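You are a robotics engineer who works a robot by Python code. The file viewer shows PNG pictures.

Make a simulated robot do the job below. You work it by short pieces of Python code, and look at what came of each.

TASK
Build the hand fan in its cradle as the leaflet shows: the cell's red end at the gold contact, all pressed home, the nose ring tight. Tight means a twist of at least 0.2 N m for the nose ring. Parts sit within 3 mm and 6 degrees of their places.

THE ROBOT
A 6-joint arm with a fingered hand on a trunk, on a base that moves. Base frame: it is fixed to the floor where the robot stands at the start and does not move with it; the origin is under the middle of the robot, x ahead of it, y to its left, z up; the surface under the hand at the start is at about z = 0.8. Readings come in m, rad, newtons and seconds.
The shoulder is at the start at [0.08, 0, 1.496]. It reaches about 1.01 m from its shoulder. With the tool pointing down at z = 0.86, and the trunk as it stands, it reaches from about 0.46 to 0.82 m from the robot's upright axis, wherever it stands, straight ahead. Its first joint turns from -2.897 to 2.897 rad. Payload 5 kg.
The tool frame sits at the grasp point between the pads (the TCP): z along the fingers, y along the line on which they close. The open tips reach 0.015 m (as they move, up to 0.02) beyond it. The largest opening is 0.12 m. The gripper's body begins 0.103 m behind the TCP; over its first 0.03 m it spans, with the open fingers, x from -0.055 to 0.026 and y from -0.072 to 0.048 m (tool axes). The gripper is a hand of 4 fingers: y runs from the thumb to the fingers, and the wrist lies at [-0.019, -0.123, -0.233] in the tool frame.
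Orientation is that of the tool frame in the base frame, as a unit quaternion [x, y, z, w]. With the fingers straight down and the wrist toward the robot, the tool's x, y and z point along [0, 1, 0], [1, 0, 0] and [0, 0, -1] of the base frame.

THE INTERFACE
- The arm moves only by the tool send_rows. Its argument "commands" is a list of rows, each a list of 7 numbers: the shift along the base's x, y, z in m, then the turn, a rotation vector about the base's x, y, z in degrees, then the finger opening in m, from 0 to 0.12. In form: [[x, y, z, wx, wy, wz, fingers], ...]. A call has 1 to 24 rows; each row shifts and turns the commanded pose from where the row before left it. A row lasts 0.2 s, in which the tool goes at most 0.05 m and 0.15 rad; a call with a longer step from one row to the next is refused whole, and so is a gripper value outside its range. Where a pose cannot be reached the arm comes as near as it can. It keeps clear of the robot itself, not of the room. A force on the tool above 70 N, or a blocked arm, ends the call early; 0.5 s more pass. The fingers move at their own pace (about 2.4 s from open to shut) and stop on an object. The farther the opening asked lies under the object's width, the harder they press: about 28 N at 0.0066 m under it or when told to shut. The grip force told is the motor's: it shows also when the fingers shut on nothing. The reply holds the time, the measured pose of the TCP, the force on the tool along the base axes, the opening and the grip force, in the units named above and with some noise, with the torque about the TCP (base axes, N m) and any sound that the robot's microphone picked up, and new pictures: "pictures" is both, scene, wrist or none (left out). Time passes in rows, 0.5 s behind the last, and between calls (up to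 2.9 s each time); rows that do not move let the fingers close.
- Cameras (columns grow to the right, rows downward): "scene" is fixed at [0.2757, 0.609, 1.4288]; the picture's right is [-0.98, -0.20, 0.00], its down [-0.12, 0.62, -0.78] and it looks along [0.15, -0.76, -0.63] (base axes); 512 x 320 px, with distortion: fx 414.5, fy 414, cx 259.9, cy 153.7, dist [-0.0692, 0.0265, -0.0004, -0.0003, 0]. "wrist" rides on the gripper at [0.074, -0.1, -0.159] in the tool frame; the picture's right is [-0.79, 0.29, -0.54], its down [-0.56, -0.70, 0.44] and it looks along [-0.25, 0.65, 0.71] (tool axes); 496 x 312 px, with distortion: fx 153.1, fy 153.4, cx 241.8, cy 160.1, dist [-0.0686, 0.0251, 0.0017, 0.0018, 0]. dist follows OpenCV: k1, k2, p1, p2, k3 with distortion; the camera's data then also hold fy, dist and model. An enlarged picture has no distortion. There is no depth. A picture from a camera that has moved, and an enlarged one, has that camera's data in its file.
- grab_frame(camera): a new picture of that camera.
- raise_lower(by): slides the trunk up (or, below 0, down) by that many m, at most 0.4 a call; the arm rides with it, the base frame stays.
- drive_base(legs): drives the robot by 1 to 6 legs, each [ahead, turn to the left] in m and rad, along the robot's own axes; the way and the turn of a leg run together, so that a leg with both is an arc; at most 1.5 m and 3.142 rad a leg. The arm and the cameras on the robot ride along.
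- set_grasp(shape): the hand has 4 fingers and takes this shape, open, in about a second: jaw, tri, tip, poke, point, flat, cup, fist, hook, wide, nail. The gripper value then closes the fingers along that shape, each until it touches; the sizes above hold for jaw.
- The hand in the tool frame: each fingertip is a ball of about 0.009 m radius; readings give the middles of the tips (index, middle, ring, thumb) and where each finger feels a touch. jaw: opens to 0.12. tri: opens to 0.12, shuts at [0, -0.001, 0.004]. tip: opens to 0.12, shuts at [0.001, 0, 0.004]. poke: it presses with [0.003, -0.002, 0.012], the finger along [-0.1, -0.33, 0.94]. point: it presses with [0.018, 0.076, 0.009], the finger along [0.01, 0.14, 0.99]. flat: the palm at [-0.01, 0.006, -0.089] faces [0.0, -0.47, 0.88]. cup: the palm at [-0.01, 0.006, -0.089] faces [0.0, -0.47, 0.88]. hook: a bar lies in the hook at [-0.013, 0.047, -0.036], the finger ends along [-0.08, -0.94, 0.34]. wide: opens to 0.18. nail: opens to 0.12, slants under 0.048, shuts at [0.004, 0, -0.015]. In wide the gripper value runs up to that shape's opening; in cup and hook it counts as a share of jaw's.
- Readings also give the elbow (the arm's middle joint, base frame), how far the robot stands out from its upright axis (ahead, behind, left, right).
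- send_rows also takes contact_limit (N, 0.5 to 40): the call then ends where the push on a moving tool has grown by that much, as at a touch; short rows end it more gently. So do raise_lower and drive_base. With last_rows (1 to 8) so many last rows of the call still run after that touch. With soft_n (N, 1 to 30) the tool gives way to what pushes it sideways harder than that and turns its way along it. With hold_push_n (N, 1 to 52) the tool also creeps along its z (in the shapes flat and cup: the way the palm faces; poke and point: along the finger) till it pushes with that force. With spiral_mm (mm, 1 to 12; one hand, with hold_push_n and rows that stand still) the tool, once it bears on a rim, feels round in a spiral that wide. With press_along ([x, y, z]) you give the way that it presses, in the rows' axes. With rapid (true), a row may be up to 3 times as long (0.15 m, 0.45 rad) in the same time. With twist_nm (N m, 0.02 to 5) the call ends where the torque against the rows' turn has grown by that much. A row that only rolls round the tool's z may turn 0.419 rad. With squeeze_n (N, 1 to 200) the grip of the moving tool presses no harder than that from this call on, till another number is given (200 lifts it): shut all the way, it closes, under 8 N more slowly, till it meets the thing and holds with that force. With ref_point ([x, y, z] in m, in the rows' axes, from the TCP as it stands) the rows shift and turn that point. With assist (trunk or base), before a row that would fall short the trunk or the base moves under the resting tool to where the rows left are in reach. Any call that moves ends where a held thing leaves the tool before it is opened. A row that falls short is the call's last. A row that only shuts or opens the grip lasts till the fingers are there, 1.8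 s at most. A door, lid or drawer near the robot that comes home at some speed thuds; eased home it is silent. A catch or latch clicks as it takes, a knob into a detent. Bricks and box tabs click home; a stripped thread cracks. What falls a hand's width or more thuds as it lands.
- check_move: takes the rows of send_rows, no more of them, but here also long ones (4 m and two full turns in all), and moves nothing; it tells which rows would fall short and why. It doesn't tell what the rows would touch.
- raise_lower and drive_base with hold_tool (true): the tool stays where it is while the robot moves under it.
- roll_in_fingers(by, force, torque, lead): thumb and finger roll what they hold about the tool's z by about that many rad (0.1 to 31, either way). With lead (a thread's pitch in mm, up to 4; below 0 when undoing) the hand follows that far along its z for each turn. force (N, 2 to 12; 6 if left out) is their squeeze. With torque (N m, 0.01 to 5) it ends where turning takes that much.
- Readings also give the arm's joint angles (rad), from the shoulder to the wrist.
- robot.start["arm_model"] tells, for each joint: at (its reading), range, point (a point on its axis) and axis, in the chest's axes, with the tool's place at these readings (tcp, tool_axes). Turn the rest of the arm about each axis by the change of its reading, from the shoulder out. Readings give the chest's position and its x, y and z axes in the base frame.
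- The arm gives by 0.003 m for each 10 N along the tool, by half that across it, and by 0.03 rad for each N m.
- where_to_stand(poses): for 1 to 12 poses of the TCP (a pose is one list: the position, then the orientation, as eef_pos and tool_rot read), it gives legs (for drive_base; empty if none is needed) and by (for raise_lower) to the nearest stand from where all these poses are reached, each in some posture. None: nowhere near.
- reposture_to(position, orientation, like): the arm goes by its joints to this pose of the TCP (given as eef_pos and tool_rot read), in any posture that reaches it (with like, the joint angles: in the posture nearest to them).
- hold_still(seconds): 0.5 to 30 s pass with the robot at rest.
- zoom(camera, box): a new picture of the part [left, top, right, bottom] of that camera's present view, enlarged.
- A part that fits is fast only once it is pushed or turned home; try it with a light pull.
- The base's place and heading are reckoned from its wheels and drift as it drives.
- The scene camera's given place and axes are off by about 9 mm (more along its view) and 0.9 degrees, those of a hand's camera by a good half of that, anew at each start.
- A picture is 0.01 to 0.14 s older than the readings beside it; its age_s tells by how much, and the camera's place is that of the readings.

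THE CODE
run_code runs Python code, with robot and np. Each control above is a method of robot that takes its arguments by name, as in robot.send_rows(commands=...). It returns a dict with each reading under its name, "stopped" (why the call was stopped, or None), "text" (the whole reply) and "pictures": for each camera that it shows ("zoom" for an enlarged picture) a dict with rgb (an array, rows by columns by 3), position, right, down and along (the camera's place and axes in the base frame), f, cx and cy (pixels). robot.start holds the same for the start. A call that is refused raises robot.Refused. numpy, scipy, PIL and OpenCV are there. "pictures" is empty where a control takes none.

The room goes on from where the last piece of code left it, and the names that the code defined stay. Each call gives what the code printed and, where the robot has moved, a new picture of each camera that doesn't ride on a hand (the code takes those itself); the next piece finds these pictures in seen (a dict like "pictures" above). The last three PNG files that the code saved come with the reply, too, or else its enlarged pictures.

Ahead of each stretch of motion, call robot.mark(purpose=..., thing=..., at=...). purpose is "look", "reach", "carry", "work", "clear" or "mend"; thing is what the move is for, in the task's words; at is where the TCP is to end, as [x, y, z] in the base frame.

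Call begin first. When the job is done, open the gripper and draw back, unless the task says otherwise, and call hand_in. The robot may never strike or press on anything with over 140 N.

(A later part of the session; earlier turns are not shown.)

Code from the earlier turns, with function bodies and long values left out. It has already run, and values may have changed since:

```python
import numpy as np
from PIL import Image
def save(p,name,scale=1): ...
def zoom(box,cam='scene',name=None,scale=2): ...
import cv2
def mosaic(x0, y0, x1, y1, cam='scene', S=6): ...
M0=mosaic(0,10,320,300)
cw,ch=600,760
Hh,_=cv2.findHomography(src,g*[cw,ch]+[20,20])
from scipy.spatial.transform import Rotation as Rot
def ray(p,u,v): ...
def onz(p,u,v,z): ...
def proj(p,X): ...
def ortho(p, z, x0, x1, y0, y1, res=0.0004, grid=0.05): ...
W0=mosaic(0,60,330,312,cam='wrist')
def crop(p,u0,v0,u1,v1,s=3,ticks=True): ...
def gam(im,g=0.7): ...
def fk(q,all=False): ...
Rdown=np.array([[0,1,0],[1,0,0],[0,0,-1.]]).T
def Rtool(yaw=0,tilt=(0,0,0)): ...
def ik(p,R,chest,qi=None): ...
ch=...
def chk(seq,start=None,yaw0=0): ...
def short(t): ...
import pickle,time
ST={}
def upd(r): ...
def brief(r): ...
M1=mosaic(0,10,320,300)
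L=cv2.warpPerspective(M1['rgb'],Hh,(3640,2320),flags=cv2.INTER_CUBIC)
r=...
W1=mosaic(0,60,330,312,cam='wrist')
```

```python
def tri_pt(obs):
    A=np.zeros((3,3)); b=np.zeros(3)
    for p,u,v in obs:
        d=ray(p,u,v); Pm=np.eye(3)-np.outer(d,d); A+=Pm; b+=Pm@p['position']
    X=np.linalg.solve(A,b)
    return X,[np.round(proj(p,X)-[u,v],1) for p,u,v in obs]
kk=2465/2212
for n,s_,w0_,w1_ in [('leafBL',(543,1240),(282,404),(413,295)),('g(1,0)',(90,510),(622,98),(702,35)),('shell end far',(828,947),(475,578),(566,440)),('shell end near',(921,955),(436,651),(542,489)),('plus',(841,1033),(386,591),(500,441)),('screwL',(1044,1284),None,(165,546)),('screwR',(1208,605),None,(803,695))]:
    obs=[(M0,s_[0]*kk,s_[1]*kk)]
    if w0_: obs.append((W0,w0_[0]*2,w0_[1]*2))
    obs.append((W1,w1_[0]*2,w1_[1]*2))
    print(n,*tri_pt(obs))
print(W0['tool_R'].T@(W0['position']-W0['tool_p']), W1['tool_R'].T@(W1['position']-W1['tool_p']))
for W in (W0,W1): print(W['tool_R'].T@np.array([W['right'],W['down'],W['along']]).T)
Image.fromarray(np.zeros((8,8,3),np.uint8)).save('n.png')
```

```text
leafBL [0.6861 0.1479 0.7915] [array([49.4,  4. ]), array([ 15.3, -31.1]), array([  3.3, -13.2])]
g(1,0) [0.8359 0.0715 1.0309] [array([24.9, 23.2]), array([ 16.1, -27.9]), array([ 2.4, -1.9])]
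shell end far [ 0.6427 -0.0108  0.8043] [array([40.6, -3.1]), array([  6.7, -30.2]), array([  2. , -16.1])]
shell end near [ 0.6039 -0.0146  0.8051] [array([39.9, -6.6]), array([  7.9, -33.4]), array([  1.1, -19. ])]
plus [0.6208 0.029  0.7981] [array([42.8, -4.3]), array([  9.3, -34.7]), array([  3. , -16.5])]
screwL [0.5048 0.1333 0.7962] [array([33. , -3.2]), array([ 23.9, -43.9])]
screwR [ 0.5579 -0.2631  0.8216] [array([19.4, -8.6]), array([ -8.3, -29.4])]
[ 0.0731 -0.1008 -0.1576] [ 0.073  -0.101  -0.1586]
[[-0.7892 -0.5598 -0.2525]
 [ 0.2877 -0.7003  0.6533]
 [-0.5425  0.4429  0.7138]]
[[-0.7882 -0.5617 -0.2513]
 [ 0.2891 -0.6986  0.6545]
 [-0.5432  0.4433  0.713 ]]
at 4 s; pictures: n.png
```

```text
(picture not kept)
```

```python
from scipy.sparse import lil_matrix
HE_R0=np.array([[-0.7887,-0.5607,-0.2519],[0.2884,-0.6995,0.6539],[-0.5428,0.4431,0.7134]]); U,_,Vt=np.linalg.svd(HE_R0); HE_R0=U@Vt
HE_p0=np.array([0.074,-0.100,-0.159])
SC_R0=np.array([M0['right'],M0['down'],M0['along']]).T; U,_,Vt=np.linalg.svd(SC_R0); SC_R0=U@Vt; SC_p0=M0['position'].copy()
CAL={'sc':np.zeros(7),'he':np.zeros(7)}
def setpose(p,cal=None,d=None):
    cal=cal or CAL
    if 'f0' not in p: p['f0']=p['f']
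    if 'tool_p' in p:
        d=p.get('d',np.zeros(6)) if d is None else d
        Rt=Rot.from_rotvec(d[3:6]).as_matrix()@p['tool_R']; pt=p['tool_p']+d[:3]
        c=cal['he']; R=Rt@Rot.from_rotvec(c[3:6]).as_matrix()@HE_R0; pos=pt+Rt@(HE_p0+c[:3])
    else:
        c=cal['sc']; R=Rot.from_rotvec(c[3:6]).as_matrix()@SC_R0; pos=SC_p0+c[:3]
    p['position']=pos; p['right'],p['down'],p['along']=R.T; p['f']=p['f0']*(1+c[6])
    return p
def basis(n):
    n=np.array(n,float); n/=np.linalg.norm(n); a=np.array([0,-1.,0]); a-=n*(a@n); a/=np.linalg.norm(a); b=np.cross(a,n)
    return a,b
def gray(p):
    if 'g' not in p: p['g']=cv2.cvtColor(p['rgb'],cv2.COLOR_RGB2GRAY).astype(np.float32)
    return p['g']
def patch(p,X,n,h,res,img=None):
    a,b=basis(n); t=np.arange(-h,h+1)*res
    Pn=X+t[None,:,None]*a+t[:,None,None]*b
    uv=proj(p,Pn).astype(np.float32)
    g=gray(p) if img is None else img
    if uv.min()<5 or uv[...,0].max()>g.shape[1]-5 or uv[...,1].max()>g.shape[0]-5 or (X-p['position'])@p['along']<0.02: return None
    return cv2.remap(g,uv[...,0],uv[...,1],cv2.INTER_LINEAR)
def bp(im,s1=1.0,s2=8): 
    im=np.log(im+10); return cv2.GaussianBlur(im,(0,0),s1)-cv2.GaussianBlur(im,(0,0),s2)
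def match(A,B,X,n,size,search,res=0.0003,s1=1.2,s2=8):
    h=int(size/res); m=int(search/res)
    a=patch(A,X,n,h+8,res); b=patch(B,X,n,h+m+8,res)
    if a is None or b is None: return None
    a=bp(a,s1,s2)[8:-8,8:-8]; b=bp(b,s1,s2)[8:-8,8:-8]
    c=cv2.matchTemplate(b,a,cv2.TM_CCOEFF_NORMED); i,j=np.unravel_index(c.argmax(),c.shape)
    if i in(0,2*m) or j in(0,2*m): return None
    Hs=np.array([[c[i,j+1]+c[i,j-1]-2*c[i,j],(c[i+1,j+1]+c[i-1,j-1]-c[i+1,j-1]-c[i-1,j+1])/4],[0,c[i+1,j]+c[i-1,j]-2*c[i,j]]]); Hs[1,0]=Hs[0,1]
    ev=np.linalg.eigvalsh(-Hs)
    if ev[0]<=0.12*ev[1]: return None
    dd=-np.linalg.solve(Hs,[(c[i,j+1]-c[i,j-1])/2,(c[i+1,j]-c[i-1,j])/2])
    ea,eb=basis(n); X2=X+((j-m+dd[0])*ea+(i-m+dd[1])*eb)*res
    return proj(B,X2),c[i,j],X2-X
VIEWS={'S':M0,'W0':W0,'W1':W1}
W0['sig']=(0.002,0.002); W1['sig']=(0.0003,0.001)
LM=[]  # dict X,n,obs{view:uv},size,plane
def BA(verbose=True,extra=None):
    vs=[k for k in VIEWS if 'tool_p' in VIEWS[k]]; vi={k:14+6*i for i,k in enumerate(vs)}; nb=14+6*len(vs)
    lm=[l for l in LM if len(l['obs'])>=2]
    x0=np.r_[CAL['sc'],CAL['he'],np.concatenate([VIEWS[k].get('d',np.zeros(6)) for k in vs]),np.concatenate([l['X'] for l in lm])]
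    ob={k:([i for i,l in enumerate(lm) if k in l['obs']]) for k in VIEWS}
    uv={k:np.array([lm[i]['obs'][k] for i in ob[k]]) for k in VIEWS}
    sg={k:np.array([lm[i].get('sig',0.6) for i in ob[k]]) for k in VIEWS}
    pri=np.r_[[0.007]*3,[0.012]*3,0.002,[0.004]*3,[0.007]*3,0.002,np.concatenate([[VIEWS[k]['sig'][0]]*3+[VIEWS[k]['sig'][1]]*3 for k in vs])]
    groups={}
    for i,l in enumerate(lm):
        if l.get('plane'): groups.setdefault(l['plane'],[]).append(i)
    groups=[g for g in groups.values() if len(g)>1]
    def f(x):
        cal={'sc':x[:7],'he':x[7:14]}; Xs=x[nb:].reshape(-1,3); out=[x[:nb]/pri]
        for k,p in VIEWS.items():
            setpose(p,cal,x[vi[k]:vi[k]+6] if k in vi else None)
            if len(ob[k]):
                e=(proj(p,Xs[ob[k]])-uv[k])/sg[k][:,None]; nn=np.linalg.norm(e,axis=1,keepdims=True)+1e-9
                out.append((e/nn*np.sqrt(2*4*(np.sqrt(1+nn**2/4)-1))).ravel())
        for g in groups: out.append((Xs[g[1:],2]-Xs[g[0],2])/0.0003)
        if extra: out.append(extra(cal))
        return np.concatenate(out)
    n=len(f(x0)); Sp=lil_matrix((n,len(x0)),dtype=int); 
    for i in range(nb): Sp[i,i]=1
    r0=nb
    for k in VIEWS:
        m=2*len(ob[k])
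        if k in vi: Sp[r0:r0+m,7:14]=1; Sp[r0:r0+m,vi[k]:vi[k]+6]=1
        else: Sp[r0:r0+m,0:7]=1
        for j,i in enumerate(ob[k]): Sp[r0+2*j:r0+2*j+2,nb+3*i:nb+3*i+3]=1
        r0+=m
    for g in groups:
        for i in g[1:]: Sp[r0,nb+3*i+2]=1; Sp[r0,nb+3*g[0]+2]=1; r0+=1
    if n>r0: Sp[r0:,:nb]=1
    from scipy.optimize._numdiff import approx_derivative, group_columns
    from scipy.sparse.linalg import spsolve
    import scipy.sparse as sps
    Sp=Sp.tocsr(); gc=group_columns(Sp); x=x0; lam=1e-6; c0=(f(x)**2).sum()
    for it in range(25):
        J=approx_derivative(f,x,method='2-point',abs_step=1e-7,sparsity=(Sp,gc)); r=f(x); A=(J.T@J).tocsc()
        for tr in range(8):
            dx=-spsolve(A+lam*sps.diags(A.diagonal()),J.T@r); c1=(f(x+dx)**2).sum()
            if c1<c0: lam/=10; break
            lam*=10
        else: break
        x=x+dx; done=c0-c1<1e-2; c0=c1
        if done: break
    CAL['sc']=x[:7].copy(); CAL['he']=x[7:14].copy()
    for k in vs: VIEWS[k]['d']=x[vi[k]:vi[k]+6].copy()
    for i,l in enumerate(lm): l['X']=x[nb+3*i:nb+3*i+3].copy()
    for p in VIEWS.values(): setpose(p)
    if verbose:
        print('cost %.0f n %d'%(c0,n),'sc',CAL['sc']*1000,'he',CAL['he']*1000)
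        for k,p in VIEWS.items():
            if len(ob[k]):
                e=np.linalg.norm(proj(p,np.array([lm[i]['X'] for i in ob[k]]))-uv[k],axis=1)
                print(' ',k,len(e),'med %.2f max %.1f'%(np.median(e),e.max()),(p.get('d',np.zeros(0))*1000).round(2))
for p in VIEWS.values(): setpose(p)
man=[('leafBL',(543,1240),(282,404),(413,295)),('g(1,0)',(90,510),(622,98),(702,35)),('g(1,1)',(293,715),(534,246),(624,157)),('g(2,0)',(220,405),(737,188),(783,110)),('g(0,2)',(368,1030),(351,298),(477,201)),('shell end far',(828,947),(475,578),(566,440)),('shell end near',(921,955),(436,651),(542,489)),('plus',(841,1033),(386,591),(500,441)),('screwL',(1044,1284),None,(165,546)),('screwR',(1208,605),None,(803,695)),('88',(1193,781),None,(638,682)),('hubW',(997,1160),None,(297,521)),('leafBR',(967,575),(812,659),None),('leaf2',(1103,372),(982,746),(978,626))]
for n,s_,w0_,w1_ in man:
    obs={'S':np.array(s_)*kk}
    if w0_: obs['W0']=np.array(w0_)*2.
    if w1_: obs['W1']=np.array(w1_)*2.
    LM.append(dict(name=n,X=tri_pt([(VIEWS[k],*v) for k,v in obs.items()])[0],obs=obs,sig=2.0))
BA()
for l in LM: print(l['name'],l['X'])
Image.fromarray(np.zeros((8,8,3),np.uint8)).save('n.png')
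```

```text
cost 29 n 100 sc [-7.9839 -6.9298 -3.7371 -0.0518  3.6931 -6.7348  0.2552] he [ 2.2766  2.611  -1.2206  1.4251  0.5687  5.5198 -0.2321]
  S 14 med 0.77 max 2.7 []
  W0 10 med 1.57 max 2.4 [ 2.37  1.11 -0.11 -0.64 -0.36  0.2 ]
  W1 13 med 0.96 max 4.6 [-0.04 -0.01  0.01  0.16  0.15 -0.19]
leafBL [0.6824 0.1468 0.7964]
g(1,0) [0.8187 0.0698 1.0399]
g(1,1) [0.7726 0.0694 0.9614]
g(2,0) [0.8179 0.0006 1.0402]
g(0,2) [0.729  0.1367 0.8832]
shell end far [ 0.64   -0.0106  0.804 ]
shell end near [ 0.6014 -0.0145  0.803 ]
plus [0.6182 0.0294 0.7983]
screwL [0.4987 0.1329 0.7982]
screwR [ 0.5531 -0.2791  0.8063]
88 [ 0.5208 -0.138   0.8098]
hubW [0.5287 0.0919 0.8115]
leafBR [ 0.6815 -0.2857  0.8032]
leaf2 [ 0.6771 -0.4995  0.8062]
at 4 s; pictures: n.png
```

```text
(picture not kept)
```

```python
byname={l['name']:l for l in LM}
for n in ['leafBL','leafBR','leaf2']: byname[n]['plane']='leafb'
for n in ['screwL','screwR']: byname[n]['plane']='screw'
BA()
pl=np.array([byname[n]['X'] for n in ['leafBL','g(1,0)','g(1,1)','g(2,0)','g(0,2)','leafBR']]); c_=pl.mean(0); nL=np.linalg.svd(pl-c_)[2][2]; nL*=np.sign(nL[2]); print(nL,c_)
for l in LM: print(l['name'],l['X'])
def onplane(p,u,v,X,n):
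    d=ray(p,u,v); return p['position']+d*((X-p['position'])@n)/(d@n)
# leaflet landmarks: corners in the scene mosaic
poly=(np.array([(10,740),(543,1235),(960,575),(760,310),(520,180),(10,440)])*kk).astype(np.int32)
mask=np.zeros(M0['rgb'].shape[:2],np.uint8); cv2.fillPoly(mask,[poly],255); mask=cv2.erode(mask,np.ones((41,41),np.uint8))
cv2.fillPoly(mask,[(np.array([(290,150),(310,430),(470,400),(500,150)])*kk).astype(np.int32),(np.array([(500,150),(700,460),(830,430),(700,150)])*kk).astype(np.int32)],0)
cs=cv2.goodFeaturesToTrack(gray(M0),110,0.03,45,mask=mask,blockSize=9)[:,0]
for i,(u,v) in enumerate(cs):
    LM.append(dict(name='L%d'%i,X=onplane(M0,u,v,c_,nL),obs={'S':np.array([u,v])},n=nL,size=0.010,auto=True))
def automatch(k,search=0.004,thr=0.75,names=None):
    cnt=0
    for l in LM:
        if not l.get('auto') or l.get('gone') or (names and not l['name'].startswith(names)): continue
        ref=l.get('ref','S')
        if ref==k: continue
        A=VIEWS[ref]; X=onplane(A,*l['obs'][ref],l['X'],l['n'])
        m=match(A,VIEWS[k],X,l['n'],l['size'],search,**l.get('kw',{}))
        l['obs'].pop(k,None)
        if m and m[1]>l.get('thr',thr): l['obs'][k]=m[0]; cnt+=1
    return cnt
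print(automatch('W0'),automatch('W1'))
BA()
print(automatch('W0',0.002),automatch('W1',0.002))
BA()
zt=byname['leafBL']['X'][2]-0.002
a=ortho(M0,zt,0.33,0.70,-0.42,0.3,0.0008); b=ortho(W1,zt,0.33,0.70,-0.42,0.3,0.0008)
Image.fromarray(gam(np.vstack([a,b]))).save('o.png')
```

```text
cost 33 n 103 sc [-8.3308 -8.8648 -0.5455  9.1718  1.7073 -8.5738  0.1913] he [ 2.9014  2.7281 -0.1749  1.6924  6.1533  5.5868 -0.1066]
  S 14 med 1.24 max 2.5 []
  W0 10 med 1.64 max 2.6 [ 2.58  1.13 -0.55 -0.49 -0.57  0.95]
  W1 13 med 1.00 max 4.3 [-0.04 -0.01  0.01  0.22  0.2  -0.38]
[-0.8755 -0.0016  0.4833] [0.75   0.0244 0.9192]
leafBL [0.6826 0.1496 0.796 ]
g(1,0) [0.8176 0.0709 1.0397]
g(1,1) [0.7721 0.0711 0.9611]
g(2,0) [0.8164 0.0022 1.0397]
g(0,2) [0.7289 0.1388 0.8829]
shell end far [ 0.6403 -0.008   0.8018]
shell end near [ 0.6016 -0.0119  0.8006]
plus [0.6184 0.0321 0.7964]
screwL [0.4988 0.1359 0.7973]
screwR [ 0.5539 -0.2814  0.7973]
88 [ 0.5209 -0.1362  0.8054]
hubW [0.5289 0.0948 0.8101]
leafBR [ 0.6827 -0.2863  0.796 ]
leaf2 [ 0.6789 -0.5044  0.796 ]
78 76
cost 59 n 579 sc [-10.6608  -9.2048   0.1044  10.4319  -1.3524  -9.3399   0.3456] he [3.0771 3.5335 0.0375 4.4853 5.7596 5.8509 0.2858]
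  S 98 med 0.08 max 2.9 []
  W0 88 med 0.12 max 3.3 [ 2.14  0.4   0.64  0.7  -1.01 -0.13]
  W1 89 med 0.15 max 9.3 [-0.03  0.01 -0.01 -0.09  0.38 -0.12]
78 76
cost 58 n 579 sc [-10.6447  -9.1844   0.1077  10.4108  -1.3177  -9.3492   0.3475] he [3.0665 3.5255 0.0394 4.4741 5.7434 5.842  0.2824]
  S 98 med 0.08 max 2.9 []
  W0 88 med 0.12 max 3.4 [ 2.13  0.41  0.64  0.69 -1.05 -0.13]
  W1 89 med 0.14 max 9.3 [-0.03  0.01 -0.01 -0.09  0.39 -0.12]
at 4 s; pictures: o.png
```

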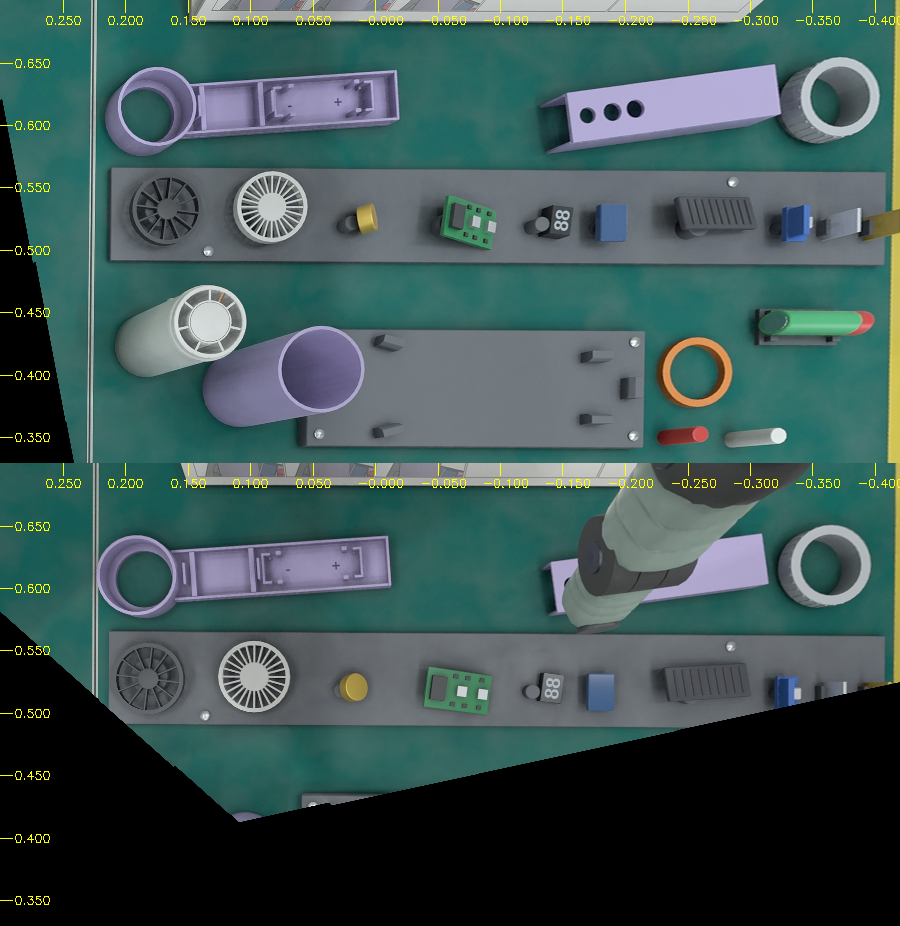

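```python
UP=np.array([0,0,1.])
def addlm(name,uv,z,size,ref='S',**kw):
    LM[:]=[l for l in LM if l['name']!=name]
    l=dict(name=name,X=onz(VIEWS[ref],*uv,z),obs={ref:np.array(uv,float)},n=UP,size=size,auto=True,ref=ref,**kw); LM.append(l); return l
for n,uv,z,s in [('wg0',(997,1160),0.810,0.014),('wg1',(960,1140),0.810,0.008),('wg2',(1040,1180),0.810,0.008),('bg0',(921,1346),0.808,0.012),('d88',(1193,781),0.805,0.005),('pad0',(1250,625),0.808,0.011),('plus_',(841,1033),0.7965,0.005),
 ('cov0',(1038,707),0.818,0.012),('pcb0',(1180,886),0.809,0.004),('pcb1',(1123,886),0.809,0.004),('stripA',(779,1439),0.797,0.006),('stripB',(992,1474),0.797,0.006),('stripC',(1255,479),0.797,0.006),('stripD',(1387,493),0.797,0.006),('motor0',(1200,1305),0.868,0.018),
 ('crA',(1414,717),0.800,0.005),('crB',(1611,741),0.800,0.005),('crC',(1515,1179),0.800,0.005),('win0',(1197,712),0.808,0.004),('win1',(1257,717),0.808,0.004)]:
    addlm(n,np.array(uv)*kk,z,s,thr=0.7)
i=0
for x,y in [(0.662,0.11),(0.662,0.07),(0.662,0.03),(0.662,-0.02),(0.655,-0.06),(0.62,-0.06),(0.655,-0.10),(0.62,-0.10),(0.585,-0.05),(0.585,-0.09),(0.465,0.05),(0.465,0.01),(0.465,-0.03),(0.465,-0.07),(0.465,-0.11),(0.465,-0.15),(0.465,-0.19),(0.465,-0.23),(0.465,-0.27),(0.39,-0.32),(0.39,-0.37),(0.36,0.18),(0.67,0.19),(0.72,0.19),(0.66,0.27),(0.60,0.27),(0.54,0.27),(0.48,0.27),(0.72,0.27),(0.78,0.27)]:
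    addlm('mat%d'%i,proj(M0,[x,y,0.794]),0.794,0.016,kw=dict(res=0.001,s1=1.5,s2=7),thr=0.75,plane='table',sig=1.5); i+=1
for it in range(2):
    print(automatch('W0',0.004 if it==0 else 0.003),automatch('W1',0.004 if it==0 else 0.003)); BA()
for l in LM:
    if not l['name'].startswith('L') and len(l['obs'])>1: print(l['name'],l['X'],list(l['obs']))
Image.fromarray(np.zeros((8,8,3),np.uint8)).save('n.png')
```

```text
83 92
cost 72 n 658 sc [-10.1457  -8.8061  -0.2472   8.7343   0.6244  -9.3126   0.5136] he [ 2.965   3.4021 -0.0903  6.29    4.8899  5.5419  0.558 ]
  S 114 med 0.09 max 2.9 []
  W0 93 med 0.11 max 3.3 [ 2.13  0.47  0.54  0.5  -0.39 -0.33]
  W1 105 med 0.14 max 9.3 [-0.03  0.01 -0.01 -0.06  0.26 -0.06]
85 92
cost 74 n 665 sc [-10.1778  -8.759   -0.3781   8.5169   0.4866  -9.3303   0.4704] he [ 2.9493  3.4136 -0.1327  6.1762  4.6801  5.5414  0.5556]
  S 115 med 0.09 max 2.9 []
  W0 95 med 0.12 max 3.3 [ 2.12  0.47  0.55  0.53 -0.42 -0.34]
  W1 105 med 0.14 max 9.3 [-0.03  0.01 -0.01 -0.07  0.27 -0.06]
leafBL [0.6813 0.1486 0.7967] ['S', 'W0', 'W1']
g(1,0) [0.8164 0.0699 1.04  ] ['S', 'W0', 'W1']
g(1,1) [0.771  0.07   0.9616] ['S', 'W0', 'W1']
g(2,0) [0.8148 0.0013 1.0405] ['S', 'W0', 'W1']
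g(0,2) [0.7278 0.1378 0.8833] ['S', 'W0', 'W1']
shell end far [ 0.6389 -0.0087  0.8026] ['S', 'W0', 'W1']
shell end near [ 0.6003 -0.0126  0.8014] ['S', 'W0', 'W1']
plus [0.617  0.0313 0.7971] ['S', 'W0', 'W1']
screwL [0.4978 0.135  0.7976] ['S', 'W1']
screwR [ 0.5529 -0.2823  0.7976] ['S', 'W1']
88 [ 0.5198 -0.1369  0.806 ] ['S', 'W1']
hubW [0.5278 0.0939 0.8105] ['S', 'W1']
leafBR [ 0.6811 -0.2874  0.7967] ['S', 'W0']
leaf2 [ 0.6773 -0.5051  0.7967] ['S', 'W0', 'W1']
wg0 [0.5287 0.0924 0.8086] ['S', 'W1']
wg1 [0.5453 0.0858 0.8087] ['S', 'W0', 'W1']
wg2 [0.5101 0.0986 0.8085] ['S', 'W1']
d88 [ 0.5196 -0.1383  0.8052] ['S', 'W1']
plus_ [0.617  0.0308 0.7965] ['S', 'W0', 'W1']
pcb0 [ 0.5059 -0.0692  0.8053] ['S', 'W1']
pcb1 [ 0.5283 -0.0618  0.808 ] ['S', 'W1']
stripA [0.5637 0.2116 0.7962] ['S', 'W1']
stripC [ 0.5604 -0.4067  0.7967] ['S', 'W1']
win1 [ 0.5027 -0.1864  0.8072] ['S', 'W1']
mat4 [ 0.6548 -0.0613  0.7933] ['S', 'W0']
mat5 [ 0.6197 -0.0617  0.7933] ['S', 'W0', 'W1']
mat6 [ 0.6544 -0.1021  0.7933] ['S', 'W0', 'W1']
mat7 [ 0.6202 -0.1019  0.7933] ['S', 'W0', 'W1']
mat9 [ 0.5842 -0.0919  0.7933] ['S', 'W1']
mat24 [0.6592 0.2692 0.7933] ['S', 'W1']
mat28 [0.7192 0.2693 0.7934] ['S', 'W0', 'W1']
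at 4 s; pictures: n.png
```

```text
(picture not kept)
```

```python
setpose(M1)
def tipsw(r): return np.array(r['eef_pos'])+np.array(r['fingertips'])@Rot.from_quat(r['tool_rot']).as_matrix().T
def view(p,X,half,out=500,balls=(),lines=(),pts=(),g=0.7,up=None):
    # virtual camera aimed at X; half = half width in m at X
    a=np.array(X,float)-p['position']; D=np.linalg.norm(a); a/=D
    if up is None: up=UP if 'tool_p' not in p else UP
    rt=np.cross(a,up); rt/=np.linalg.norm(rt); dn=np.cross(a,rt)
    if np.isscalar(half): half=(half,half)
    f=out/2/half[0]*D; oh=int(out*half[1]/half[0])
    q=dict(position=p['position'],right=rt,down=dn,along=a,f=f,cx=out/2,cy=oh/2)
    uu,vv=np.meshgrid(np.arange(out)-out/2,np.arange(oh)-oh/2)
    uv=proj(p,p['position']+a+uu[...,None]/f*rt+vv[...,None]/f*dn).astype(np.float32)
    im=gam(cv2.remap(p['rgb'],uv[...,0],uv[...,1],cv2.INTER_CUBIC),g); q['raw']=im.copy()
    S=16
    for B in balls:
        u=proj(q,B); rr=0.009*f/np.linalg.norm(B-p['position']); cv2.circle(im,tuple((u*S).astype(int)),int(rr*S),(255,60,60),1,cv2.LINE_AA,4)
    for Ln in lines:
        cv2.polylines(im,[(proj(q,np.array(Ln))*S).astype(np.int32)],False,(255,255,0),1,cv2.LINE_AA,4)
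    for B in pts:
        cv2.circle(im,tuple((proj(q,B)*S).astype(int)),2*S,(255,0,0),-1,cv2.LINE_AA,4)
    q['rgb']=im
    return q
def show(ims,name='v.png'):
    ims=[i['rgb'] if isinstance(i,dict) else i for i in ims]; h=max(i.shape[0] for i in ims)
    Image.fromarray(np.hstack([np.pad(i,((0,h-i.shape[0]),(0,0),(0,0))) for i in ims])).save(name)
T=tipsw(ST['r'])
show([view(M1,T[1],0.03,400,balls=T),view(M1,T[3],0.03,400,balls=T),view(W1,T[1],0.035,400,balls=T),view(W1,T[3],0.03,400,balls=T)])
```

```text
at 4 s; pictures: v.png
```

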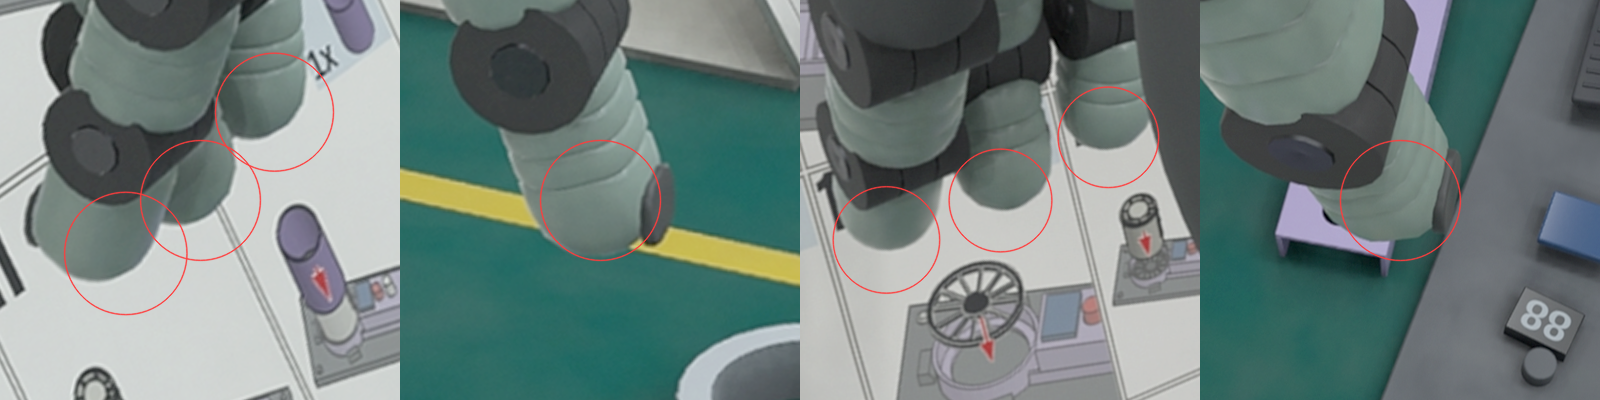

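```python
qs=[view(M1,T[1],0.03,400),view(M1,T[3],0.03,400),view(W1,T[1],0.035,400),view(W1,T[3],0.03,400)]
for n,a,b,i in [('index',(qs[0],97,226),(qs[2],87,202),0),('middle',(qs[0],183,170),(qs[2],204,163),1),('ring',(qs[0],255,88),(qs[2],305,105),2),('thumb',(qs[1],193,200),(qs[3],184,186),3)]:
    X,e=tri_pt([a,b]); print(n,(X-T[i])*1000,e)
def orth(p,z,c,hx,hy,res=0.0002,lines=(),pts=(),g=0.75,yaw=0,step=0.01):
    # top view; right = -y, up = +x (turned by yaw), ticks relative to c
    cs,sn=np.cos(np.radians(yaw)),np.sin(np.radians(yaw)); ex=np.array([cs,sn,0]); ey=np.array([-sn,cs,0])
    w=int(2*hy/res); h=int(2*hx/res); C=np.array([c[0],c[1],z])
    Pn=C+((h/2-np.arange(h))*res)[:,None,None]*ex+((w/2-np.arange(w))*res)[None,:,None]*ey
    uv=proj(p,Pn).astype(np.float32); im=gam(cv2.remap(p['rgb'],uv[...,0],uv[...,1],cv2.INTER_CUBIC),g)
    q=dict(position=p['position'],src=p)
    def topx(X):
        X=np.atleast_2d(np.array(X,float)); d=X-p['position']; Y=p['position']+d*((z-p['position'][2])/d[:,2:3])
        return np.stack([w/2-((Y-C)@ey)/res,h/2-((Y-C)@ex)/res],-1)
    q['w']=lambda u,v,zz=None: (lambda Y: Y if zz is None else p['position']+(Y-p['position'])*(zz-p['position'][2])/(z-p['position'][2]))(C+(h/2-v)*res*ex+(w/2-u)*res*ey)
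    q['topx']=topx
    for Ln in lines: cv2.polylines(im,[(topx(Ln)*16).astype(np.int32)],False,(255,255,0),1,cv2.LINE_AA,4)
    for B in pts: cv2.circle(im,tuple((topx(B)[0]*16).astype(int)),32,(255,0,0),-1,cv2.LINE_AA,4)
    q['rgb']=im; return q
def tri2(*obs):
    A=np.zeros((3,3)); b=np.zeros(3); rs=[]
    for q,u,v in obs:
        d=(q['w'](u,v)-q['position']) if 'w' in q else ray(q,u,v); d=d/np.linalg.norm(d); Pm=np.eye(3)-np.outer(d,d); A+=Pm; b+=Pm@q['position']; rs.append((Pm,q['position']))
    X=np.linalg.solve(A,b); return X,round(1000*max(np.linalg.norm(Pm@(X-o)) for Pm,o in rs),2)
def showv(ims,name='v.png'):
    ims=[i['rgb'] if isinstance(i,dict) else i for i in ims]; w=max(i.shape[1] for i in ims)
    Image.fromarray(np.vstack([np.pad(i,((0,0),(0,w-i.shape[1]),(0,0))) for i in ims])).save(name)
oa=orth(M0,0.8015,(0.614,0.10),0.035,0.125,0.000175,yaw=3.5); ob=orth(W1,0.8015,(0.614,0.10),0.035,0.125,0.000175,yaw=3.5); oc=orth(W0,0.8015,(0.614,0.10),0.035,0.125,0.000175,yaw=3.5)
showv([oa,ob,oc])
```

```text
index [ 7.4735 -3.8267  0.8618] [array([-0.5, -0.8]), array([0.3, 0.7])]
middle [ 5.8343 -4.1527  2.0464] [array([-1.5, -2.1]), array([0.7, 2. ])]
ring [ 5.4277 -2.8261  1.8956] [array([-1.7, -2.6]), array([0.8, 2.5])]
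thumb [ 2.9121 -2.6408 -2.0247] [array([-4. ,  0.1]), array([ 3.9, -0.3])]
at 4 s; pictures: v.png
```

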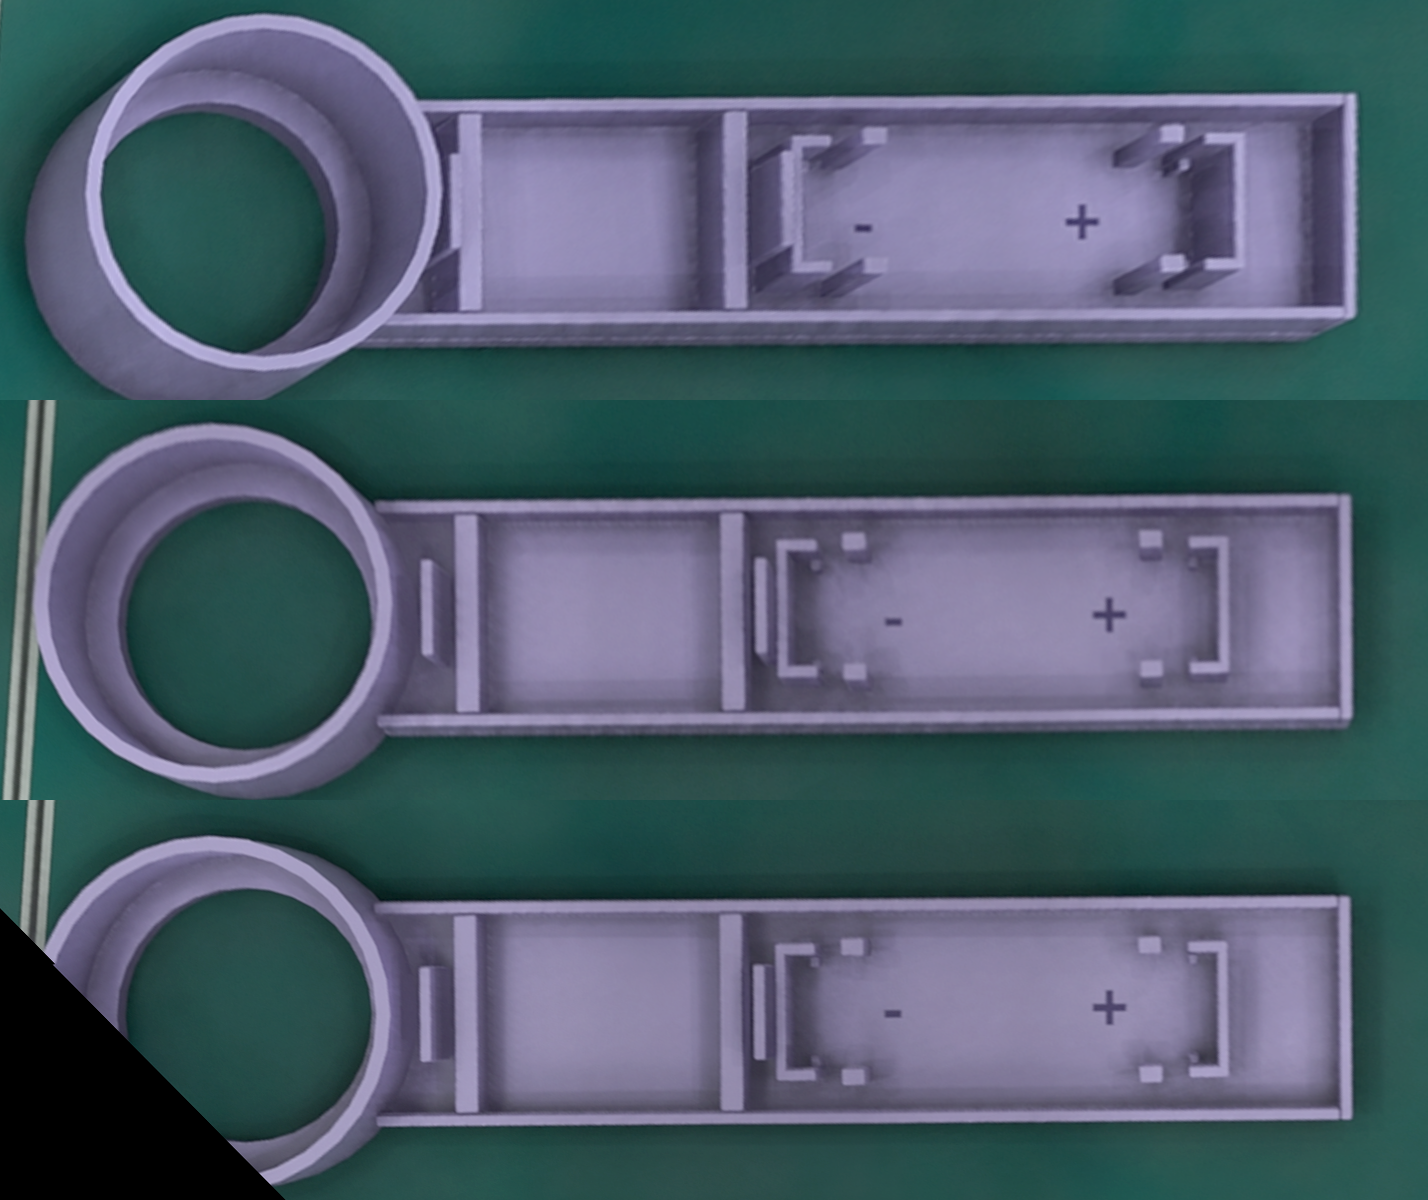

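```python
off=np.array([0.0045,-0.0032,0.0])
HE_T=CAL['he'][:3]-Rdown.T@off; HE_S=np.array([0.0012,0.0012,0.003])
def extra(cal): return (cal['he'][:3]-HE_T)/HE_S
o=lambda n,*a: print(n,*tri2(*a))
o('endA',(oa,1356,93),(ob,1352,94),(oc,1352,96)); o('endB',(oa,1356,318),(ob,1352,320),(oc,1352,318))
o('ringtop',(oa,264,192),(ob,213,210))
o('rib1a',(oa,471,113),(ob,467,115),(oc,465,116)); o('rib1b',(oa,471,309),(ob,468,311),(oc,468,311))
o('rib2a',(oa,734,111),(ob,732,114),(oc,731,114)); o('rib2b',(oa,736,307),(ob,734,309),(oc,733,310))
o('pocket+ outer corner a',(oa,1245,133),(ob,1228,137),(oc,1227,141)); o('pocket+ b',(oa,1245,269),(ob,1229,272),(oc,1228,276))
o('pocket- a',(oa,792,137),(ob,777,140),(oc,776,144)); o('pocket- b',(oa,793,272),(ob,778,276),(oc,777,280))
o('post',(oa,1172,133),(ob,1151,138),(oc,1150,144)); o('post2',(oa,874,135),(ob,854,141),(oc,853,146))
o('stop1',(oa,456,201),(ob,428,207),(oc,426,213)); o('stop2',(oa,789,199),(ob,761,205),(oc,759,211))
o('plus',(oa,1082,222),(ob,1109,214),(oc,1109,208)); o('nub',(oa,1184,165),(ob,1193,162),(oc,1193,158))
BA(extra=extra)
def rows_to(way,gap,vmax=0.04,wmax=0.13,p0=None,R0=None,smooth=True,nmin=2,rad=0.03):
    # way: list of points; the last may come with an orientation: (p,R); gap: number or (from,to)
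    p0=ST['p'] if p0 is None else p0; R0=ST['R'] if R0 is None else R0
    pts=[np.array(p0,float)]; R1=R0; iR=len(way)
    for i,w in enumerate(way):
        if isinstance(w,tuple) and len(w)==2: pts.append(np.array(w[0],float)); R1=w[1]; iR=i+1
        else: pts.append(np.array(w,float))
    dense=[pts[0]]; marks=[0]
    for i in range(1,len(pts)):
        if i<len(pts)-1:
            a,b,c=pts[i-1],pts[i],pts[i+1]; la=np.linalg.norm(b-a)+1e-9; lc=np.linalg.norm(c-b)+1e-9; d=min(rad,la*0.5,lc*0.5)
            A=b+(a-b)/la*d; C=b+(c-b)/lc*d
            for t in np.linspace(0,1,9): dense.append((1-t)**2*A+2*t*(1-t)*b+t*t*C)
            marks.append(len(dense)-1)
        else: dense.append(pts[i]); marks.append(len(dense)-1)
    dense=np.array(dense); s=np.r_[0,np.cumsum(np.linalg.norm(np.diff(dense,axis=0),axis=1)+1e-9)]
    rv=Rot.from_matrix(R1@R0.T).as_rotvec(); ang=np.linalg.norm(rv); sR=s[marks[iR]]; s0=min(ST.get('turn_from',0),sR*0.5)
    for n in range(nmin,200):
        t=np.arange(n+1)/n
        if smooth and n>3:
            v=np.minimum(1,np.minimum((np.arange(n)+0.7)/2.5,(n-np.arange(n)-0.4)/3.0)); t=np.r_[0,np.cumsum(v)]/v.sum()
        ss=t*s[-1]; fr=np.clip((ss-s0)/(sR-s0),0,1)
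        if np.diff(ss).max()<=vmax and np.diff(fr).max()*ang<=wmax: break
    Pp=np.stack([np.interp(ss,s,dense[:,k]) for k in range(3)],1)
    g=np.full(n,gap,float) if np.isscalar(gap) else np.interp(t[1:],[0,1],gap)
    return [[float(x) for x in np.r_[Pp[i+1]-Pp[i],np.degrees(rv)*(fr[i+1]-fr[i]),g[i]]] for i in range(n)]
def send(rows,quiet=False,**kw):
    for i in range(0,len(rows),24):
        r=upd(robot.send_rows(commands=rows[i:i+24],**kw))
        if r['stopped']: break
    ST['gap']=rows[-1][6]
    if not quiet: brief(r)
    return r
def go(way,gap=None,vmax=0.04,wmax=0.13,rad=0.03,**kw):
    return send(rows_to(way,ST['gap'] if gap is None else gap,vmax,wmax,rad=rad),**kw)
def shape(s):
    r=upd(robot.set_grasp(shape=s)); ST['gap']=r['finger_gap']; print(s,r['fingertips'],r['finger_gap'],r['eef_pos']); return r
robot.mark(purpose='reach',thing='back shell',at=[0.61,0.115,0.86])
shape('tri')
r=go([((0.61,0.115,0.865),Rtool(3.8))],gap=0.056)
print(r['fingertips'],r['joint angles'],r['chest position'])
```

```text
endA [ 0.639  -0.0102  0.8023] 0.09
endB [ 0.6    -0.0127  0.802 ] 0.27
ringtop [0.6055 0.1841 0.8096] 0.56
rib1a [0.626  0.144  0.8023] 0.18
rib1b [0.592  0.1416 0.802 ] 0.11
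rib2a [0.6292 0.0978 0.802 ] 0.23
rib2b [0.5951 0.0954 0.802 ] 0.17
pocket+ outer corner a [0.6296 0.011  0.8046] 0.12
pocket+ b [0.6062 0.0094 0.8044] 0.18
pocket- a [0.6244 0.0892 0.8041] 0.07
pocket- b [0.6008 0.0876 0.8041] 0.06
post [0.6283 0.0243 0.8054] 0.05
post2 [0.6249 0.0757 0.805 ] 0.13
stop1 [0.6086 0.1484 0.8061] 0.19
stop2 [0.6124 0.0909 0.8063] 0.24
plus [0.6169 0.0311 0.7966] 0.16
nub [0.6263 0.0167 0.7997] 0.2
cost 76 n 668 sc [-12.458   -8.3804  -1.2334   8.6022   0.9418 -10.1408   0.4557] he [ 5.8746 -0.6532 -0.234   6.547   4.7432  6.3388  0.5784]
  S 115 med 0.09 max 2.9 []
  W0 95 med 0.12 max 3.3 [ 1.67  0.38  0.51  0.54 -0.38 -0.34]
  W1 105 med 0.14 max 9.3 [-0.01  0.01 -0.01 -0.06  0.27 -0.08]
tri [[0.0107, 0.0683, 0.0041], [-0.0116, 0.0693, 0.0049], [-0.0329, -0.0097, -0.0585], [-0.0005, -0.0708, 0.0022]] 0.1185 [0.6119, -0.0587, 1.0272]
t 7.3 p [0.6108, 0.115, 0.8648] rv [-0.24  0.24  3.97] F [0.2, 0.6, 1.3] T [0.0, 0.03, 0.01] gap 0.0553 gf 0.1 STOP: None
   | joints allow a turn about the tool's z of: [1.396, -1.396]
[[0.0106, 0.0371, 0.0047], [-0.01, 0.0368, 0.0056], [-0.0329, -0.0077, -0.0654], [0.0001, -0.0386, 0.003]] [-0.169, 0.354, 0.0, 1.246, -0.08, -0.963, 0.124] [-0.099, -0.0003, 1.4963]
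at 7 s; pictures: scene
```

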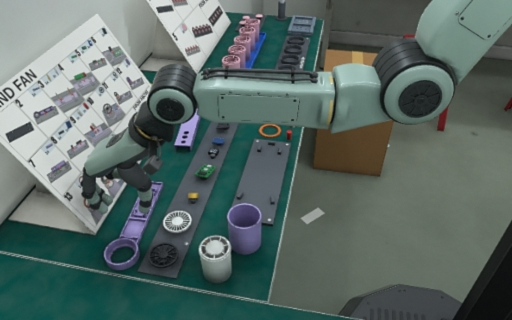

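```python
def wview(name=None,box=(0,60,300,312),search=0.004,ba=True,verbose=False):
    W=mosaic(*box,cam='wrist'); W['tool_p']=ST['p'].copy(); W['tool_R']=ST['R'].copy(); W['sig']=(0.0004,0.0012); W['tips']=tipsw(ST['r']); setpose(W)
    if name:
        VIEWS[name]=W; n=automatch(name,search)
        if ba:
            BA(verbose=False,extra=extra); n=automatch(name,0.0015); prune(name); BA(verbose=verbose,extra=extra)
            print(name,'matches',sum(name in l['obs'] for l in LM),'d',(W.get('d')*1000).round(2),'he',(CAL['he']*1000).round(2))
    return W
def prune(name,thr=2.5):
    for l in LM:
        if name in l['obs'] and l.get('auto') and l.get('ref','S')!=name and np.linalg.norm(proj(VIEWS[name],l['X'])-l['obs'][name])>thr*l.get('sig',0.6)/0.6: l['obs'].pop(name)
def sview(X,half=0.05):
    u=proj(M0,np.array(X,float)); un=(u-[M0['cx'],M0['cy']])/M0['f']; r2=un@un; un=un*(1-0.0692*r2+0.0265*r2*r2); c=un*414.5+[259.9,153.7]
    hp=half*414.5/np.linalg.norm(np.array(X)-M0['position'])+4
    x0=min(c[0]-hp,c[0]-42); y0=min(c[1]-hp,c[1]-26)
    S=mosaic(max(0,x0),max(0,y0),max(c[0]+hp-6,x0+1),max(c[1]+hp-4,y0+1)); setpose(S); S['tips']=tipsw(ST['r']); return S
t0=time.time()
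W2=wview('W2',verbose=True); print(time.time()-t0)
S2=mosaic(60,10,150,100); setpose(S2)
A_=np.array([[1,0,M0['cx']-S2['cx']],[0,1,M0['cy']-S2['cy']],[0,0,1]])
L=cv2.warpPerspective(S2['rgb'],Hh@A_,(3640,2320),flags=cv2.INTER_CUBIC)
Image.fromarray(L[:790,3000:]).save('l2.png')
S3=sview(ST['p']-[0,0,0.02],0.08)
T=W2['tips']
show([view(S3,ST['p']-[0,0,0.02],0.075,700,balls=T),view(W2,ST['p']-[0,0,0.03],0.075,700,balls=T)])
```

```text
cost 81 n 681 sc [-11.5693 -16.2588  -4.4024   7.6194   0.9865  -6.0655   0.4187] he [ 6.005  -0.5203 -0.6632  6.2835  3.7488  2.3239  0.8176]
  S 116 med 0.09 max 2.9 []
  W0 95 med 0.12 max 3.3 [ 0.42  0.64  0.42  0.37 -0.23 -0.28]
  W1 105 med 0.14 max 9.3 [-0.06 -0.15 -0.09 -0.28  0.42 -0.12]
  W2 2 med 0.81 max 0.9 [ 0.13  0.29  0.16  0.35 -0.22  0.13]
W2 matches 2 d [ 0.13  0.29  0.16  0.35 -0.22  0.13] he [ 6.   -0.52 -0.66  6.28  3.75  2.32  0.82]
25.91973638534546
at 7 s; pictures: l2.png, v.png
```

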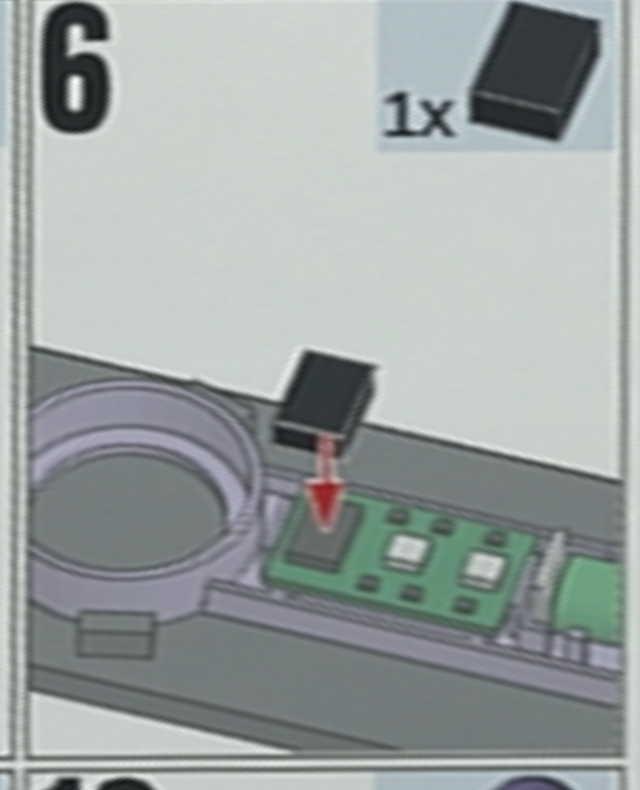

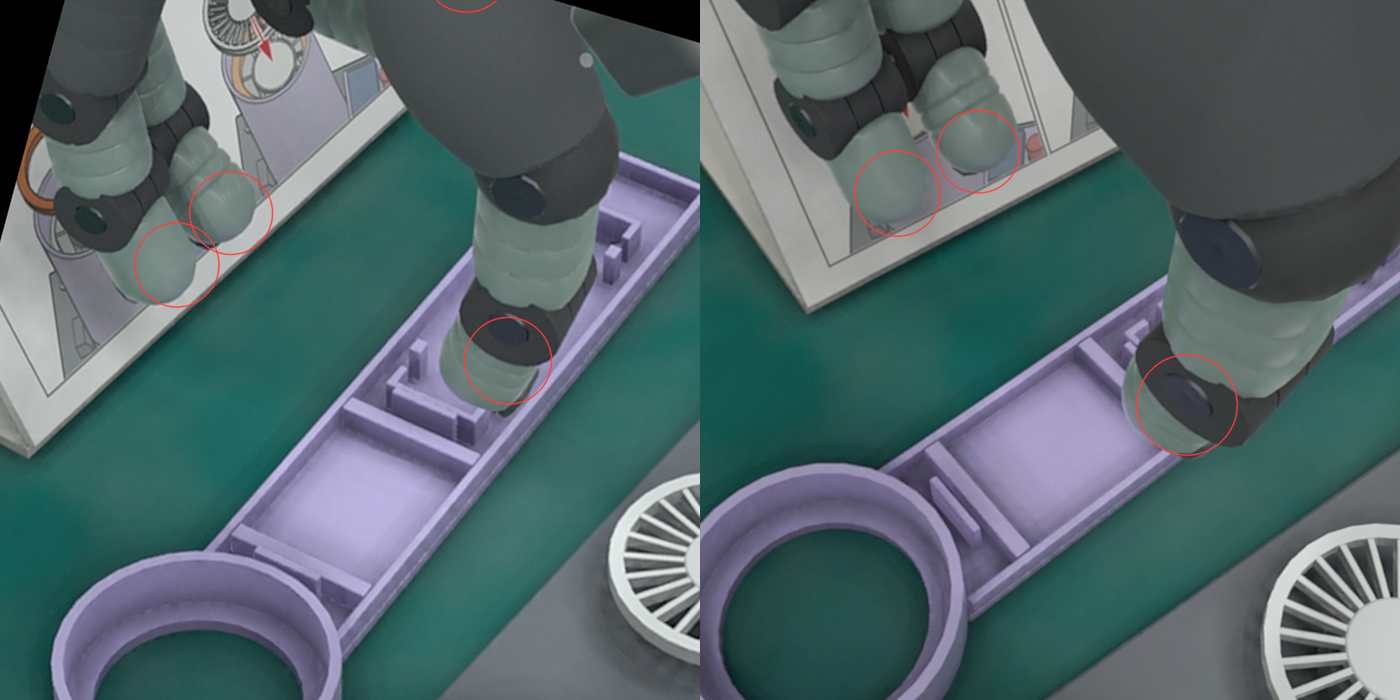

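```python
print(automatch('W2',0.008)); BA(extra=extra)
print(automatch('W2',0.002)); prune('W2'); BA(extra=extra)
print([l['name'] for l in LM if 'W2' in l['obs']])
setpose(S3)
for n in ['plus_','mat5','stripA','stripC','leafBL']: print(n,[l['X'] for l in LM if l['name']==n])
show([view(S3,ST['p']-[0,0,0.0],0.06,500,balls=T),view(W2,ST['p']-[0,0,0.0],0.06,500,balls=T)])
```

```text
8
cost 96 n 695 sc [-10.1822 -23.8314  -5.6878   7.7574   5.2946  -1.925    0.4489] he [ 6.1432 -0.4961 -0.8578 10.5965  3.5118 -1.1722  0.7753]
  S 117 med 0.10 max 2.9 []
  W0 95 med 0.12 max 3.3 [-0.74  0.97  0.    0.72 -0.27  0.37]
  W1 105 med 0.15 max 9.4 [-0.1  -0.21 -0.08 -0.11  0.32  0.37]
  W2 8 med 0.30 max 3.6 [ 0.25  0.41  0.15 -0.08  0.04 -0.73]
9
cost 97 n 697 sc [ -9.9664 -23.8465  -5.6366   7.777    5.599   -2.147    0.3806] he [ 6.1493 -0.4989 -0.8512 10.8355  3.4603 -0.8737  0.7921]
  S 117 med 0.10 max 2.9 []
  W0 95 med 0.12 max 3.3 [-0.74  0.95 -0.03  0.73 -0.27  0.41]
  W1 105 med 0.14 max 9.3 [-0.1  -0.21 -0.08 -0.09  0.37  0.43]
  W2 9 med 0.24 max 3.0 [ 0.23  0.42  0.16 -0.11 -0.02 -0.83]
['L59', 'wg0', 'wg1', 'wg2', 'stripA', 'stripB', 'mat23', 'mat24', 'mat28']
plus_ [array([0.6083, 0.0336, 0.8075])]
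mat5 [array([ 0.6116, -0.0565,  0.8041])]
stripA [array([0.5553, 0.209 , 0.8073])]
stripC [array([ 0.5563, -0.3923,  0.8082])]
leafBL [array([0.67  , 0.1486, 0.8072])]
at 7 s; pictures: v.png
```

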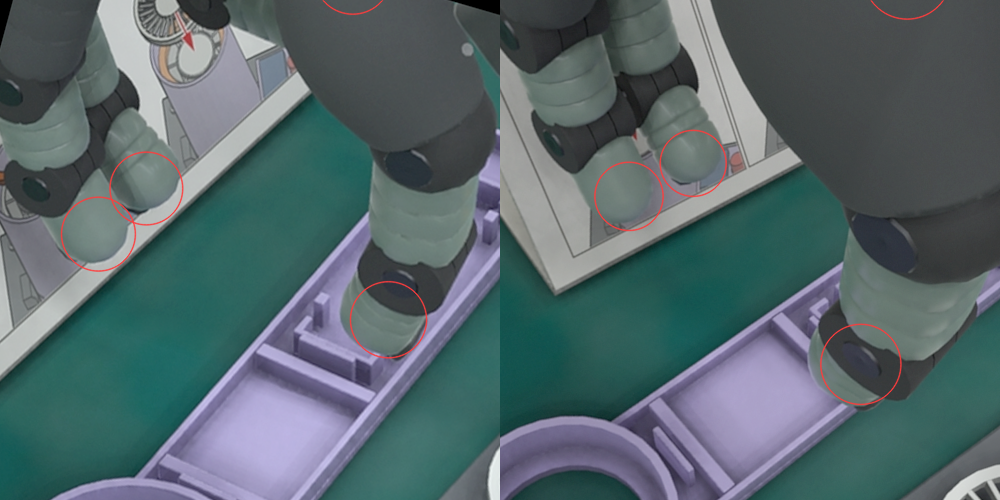

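```python
im=W2['rgb'].copy()
for l in LM:
    if (l['X']-W2['position'])@W2['along']>0.02:
        u=proj(W2,l['X'])
        if np.abs(u).max()<5000: cv2.circle(im,tuple(u.astype(int)),8,(0,255,0) if 'W2' in l['obs'] else (255,0,0),2)
Image.fromarray(cv2.resize(im,None,fx=0.5,fy=0.5,interpolation=cv2.INTER_AREA)).save('v.png')
for l in LM:
    if l['name'].startswith('L') and l['X'][2]<0.9:
        X=onplane(M0,*l['obs']['S'],l['X'],l['n']); m=match(M0,W2,X,l['n'],0.01,0.008)
        print(l['name'],l['X'],list(l['obs']),None if m is None else (round(m[1],2),m[2]*1000))
```

```text
L0 [ 0.7151 -0.217   0.8879] ['S', 'W0'] None
L1 [ 0.7282 -0.188   0.879 ] ['S'] None
L10 [ 0.712  -0.0032  0.8827] ['S', 'W0', 'W1'] None
L11 [0.7136 0.1317 0.8866] ['S', 'W0', 'W1'] (np.float32(0.5), array([ 0.0299, -0.1817,  0.0535]))
L23 [0.7085 0.0982 0.8775] ['S', 'W0', 'W1'] None
L25 [ 0.6917 -0.1564  0.847 ] ['S', 'W1'] None
L26 [0.7098 0.0641 0.8795] ['S', 'W0', 'W1'] (np.float32(0.62), array([ 0.0334, -0.025 ,  0.0604]))
L33 [ 0.711  -0.0238  0.8809] ['S', 'W0', 'W1'] None
L34 [ 0.7113 -0.0446  0.8811] ['S', 'W0', 'W1'] None
L35 [ 0.6903 -0.0686  0.8446] ['S', 'W0', 'W1'] None
L36 [0.7087 0.0306 0.8774] ['S', 'W0', 'W1'] None
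L40 [ 0.6957 -0.1135  0.8538] ['S', 'W0', 'W1'] None
L42 [0.6975 0.042  0.8584] ['S', 'W0', 'W1'] (np.float32(0.13), array([-1.6565, -7.2636, -3.0255]))
L43 [0.7168 0.0727 0.8919] ['S', 'W0', 'W1'] (np.float32(0.55), array([-0.2082, -0.0903, -0.3775]))
L46 [ 0.7002 -0.1704  0.8615] ['S', 'W1'] None
L47 [ 0.6916 -0.0231  0.8475] ['S', 'W0', 'W1'] None
L49 [ 0.7033 -0.2     0.8337] ['S'] None
L55 [0.6776 0.0062 0.8236] ['S', 'W0', 'W1'] None
L56 [0.6875 0.1068 0.8414] ['S', 'W0', 'W1'] (np.float32(0.3), array([-0.5183,  2.0162, -0.9321]))
L61 [ 0.7182 -0.0634  0.8931] ['S', 'W0', 'W1'] None
L63 [0.678  0.0736 0.825 ] ['S', 'W0', 'W1'] (np.float32(0.71), array([-0.0219,  0.1324, -0.0392]))
L64 [0.6928 0.0965 0.8505] ['S', 'W0', 'W1'] (np.float32(0.2), array([-1.6942,  7.5111, -3.0438]))
L66 [ 0.7185 -0.1303  0.8931] ['S', 'W1'] None
L67 [0.6839 0.1218 0.835 ] ['S', 'W0', 'W1'] None
L69 [ 0.6814 -0.1474  0.8289] ['S', 'W1'] None
L70 [ 0.7051 -0.0881  0.8703] ['S', 'W0', 'W1'] None
L76 [ 0.6815 -0.0309  0.8298] ['S', 'W0', 'W1'] None
L79 [0.6891 0.0379 0.8438] ['S', 'W0', 'W1'] (np.float32(0.15), array([-3.42  , -6.3607, -6.2171]))
L81 [0.7138 0.0168 0.8861] ['S', 'W0', 'W1'] None
L85 [0.6835 0.0543 0.8341] ['S', 'W0', 'W1'] None
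L90 [ 0.6917 -0.223   0.8463] ['S', 'W0'] None
L95 [ 0.7303 -0.1126  0.8831] ['S'] None
at 7 s; pictures: v.png
```

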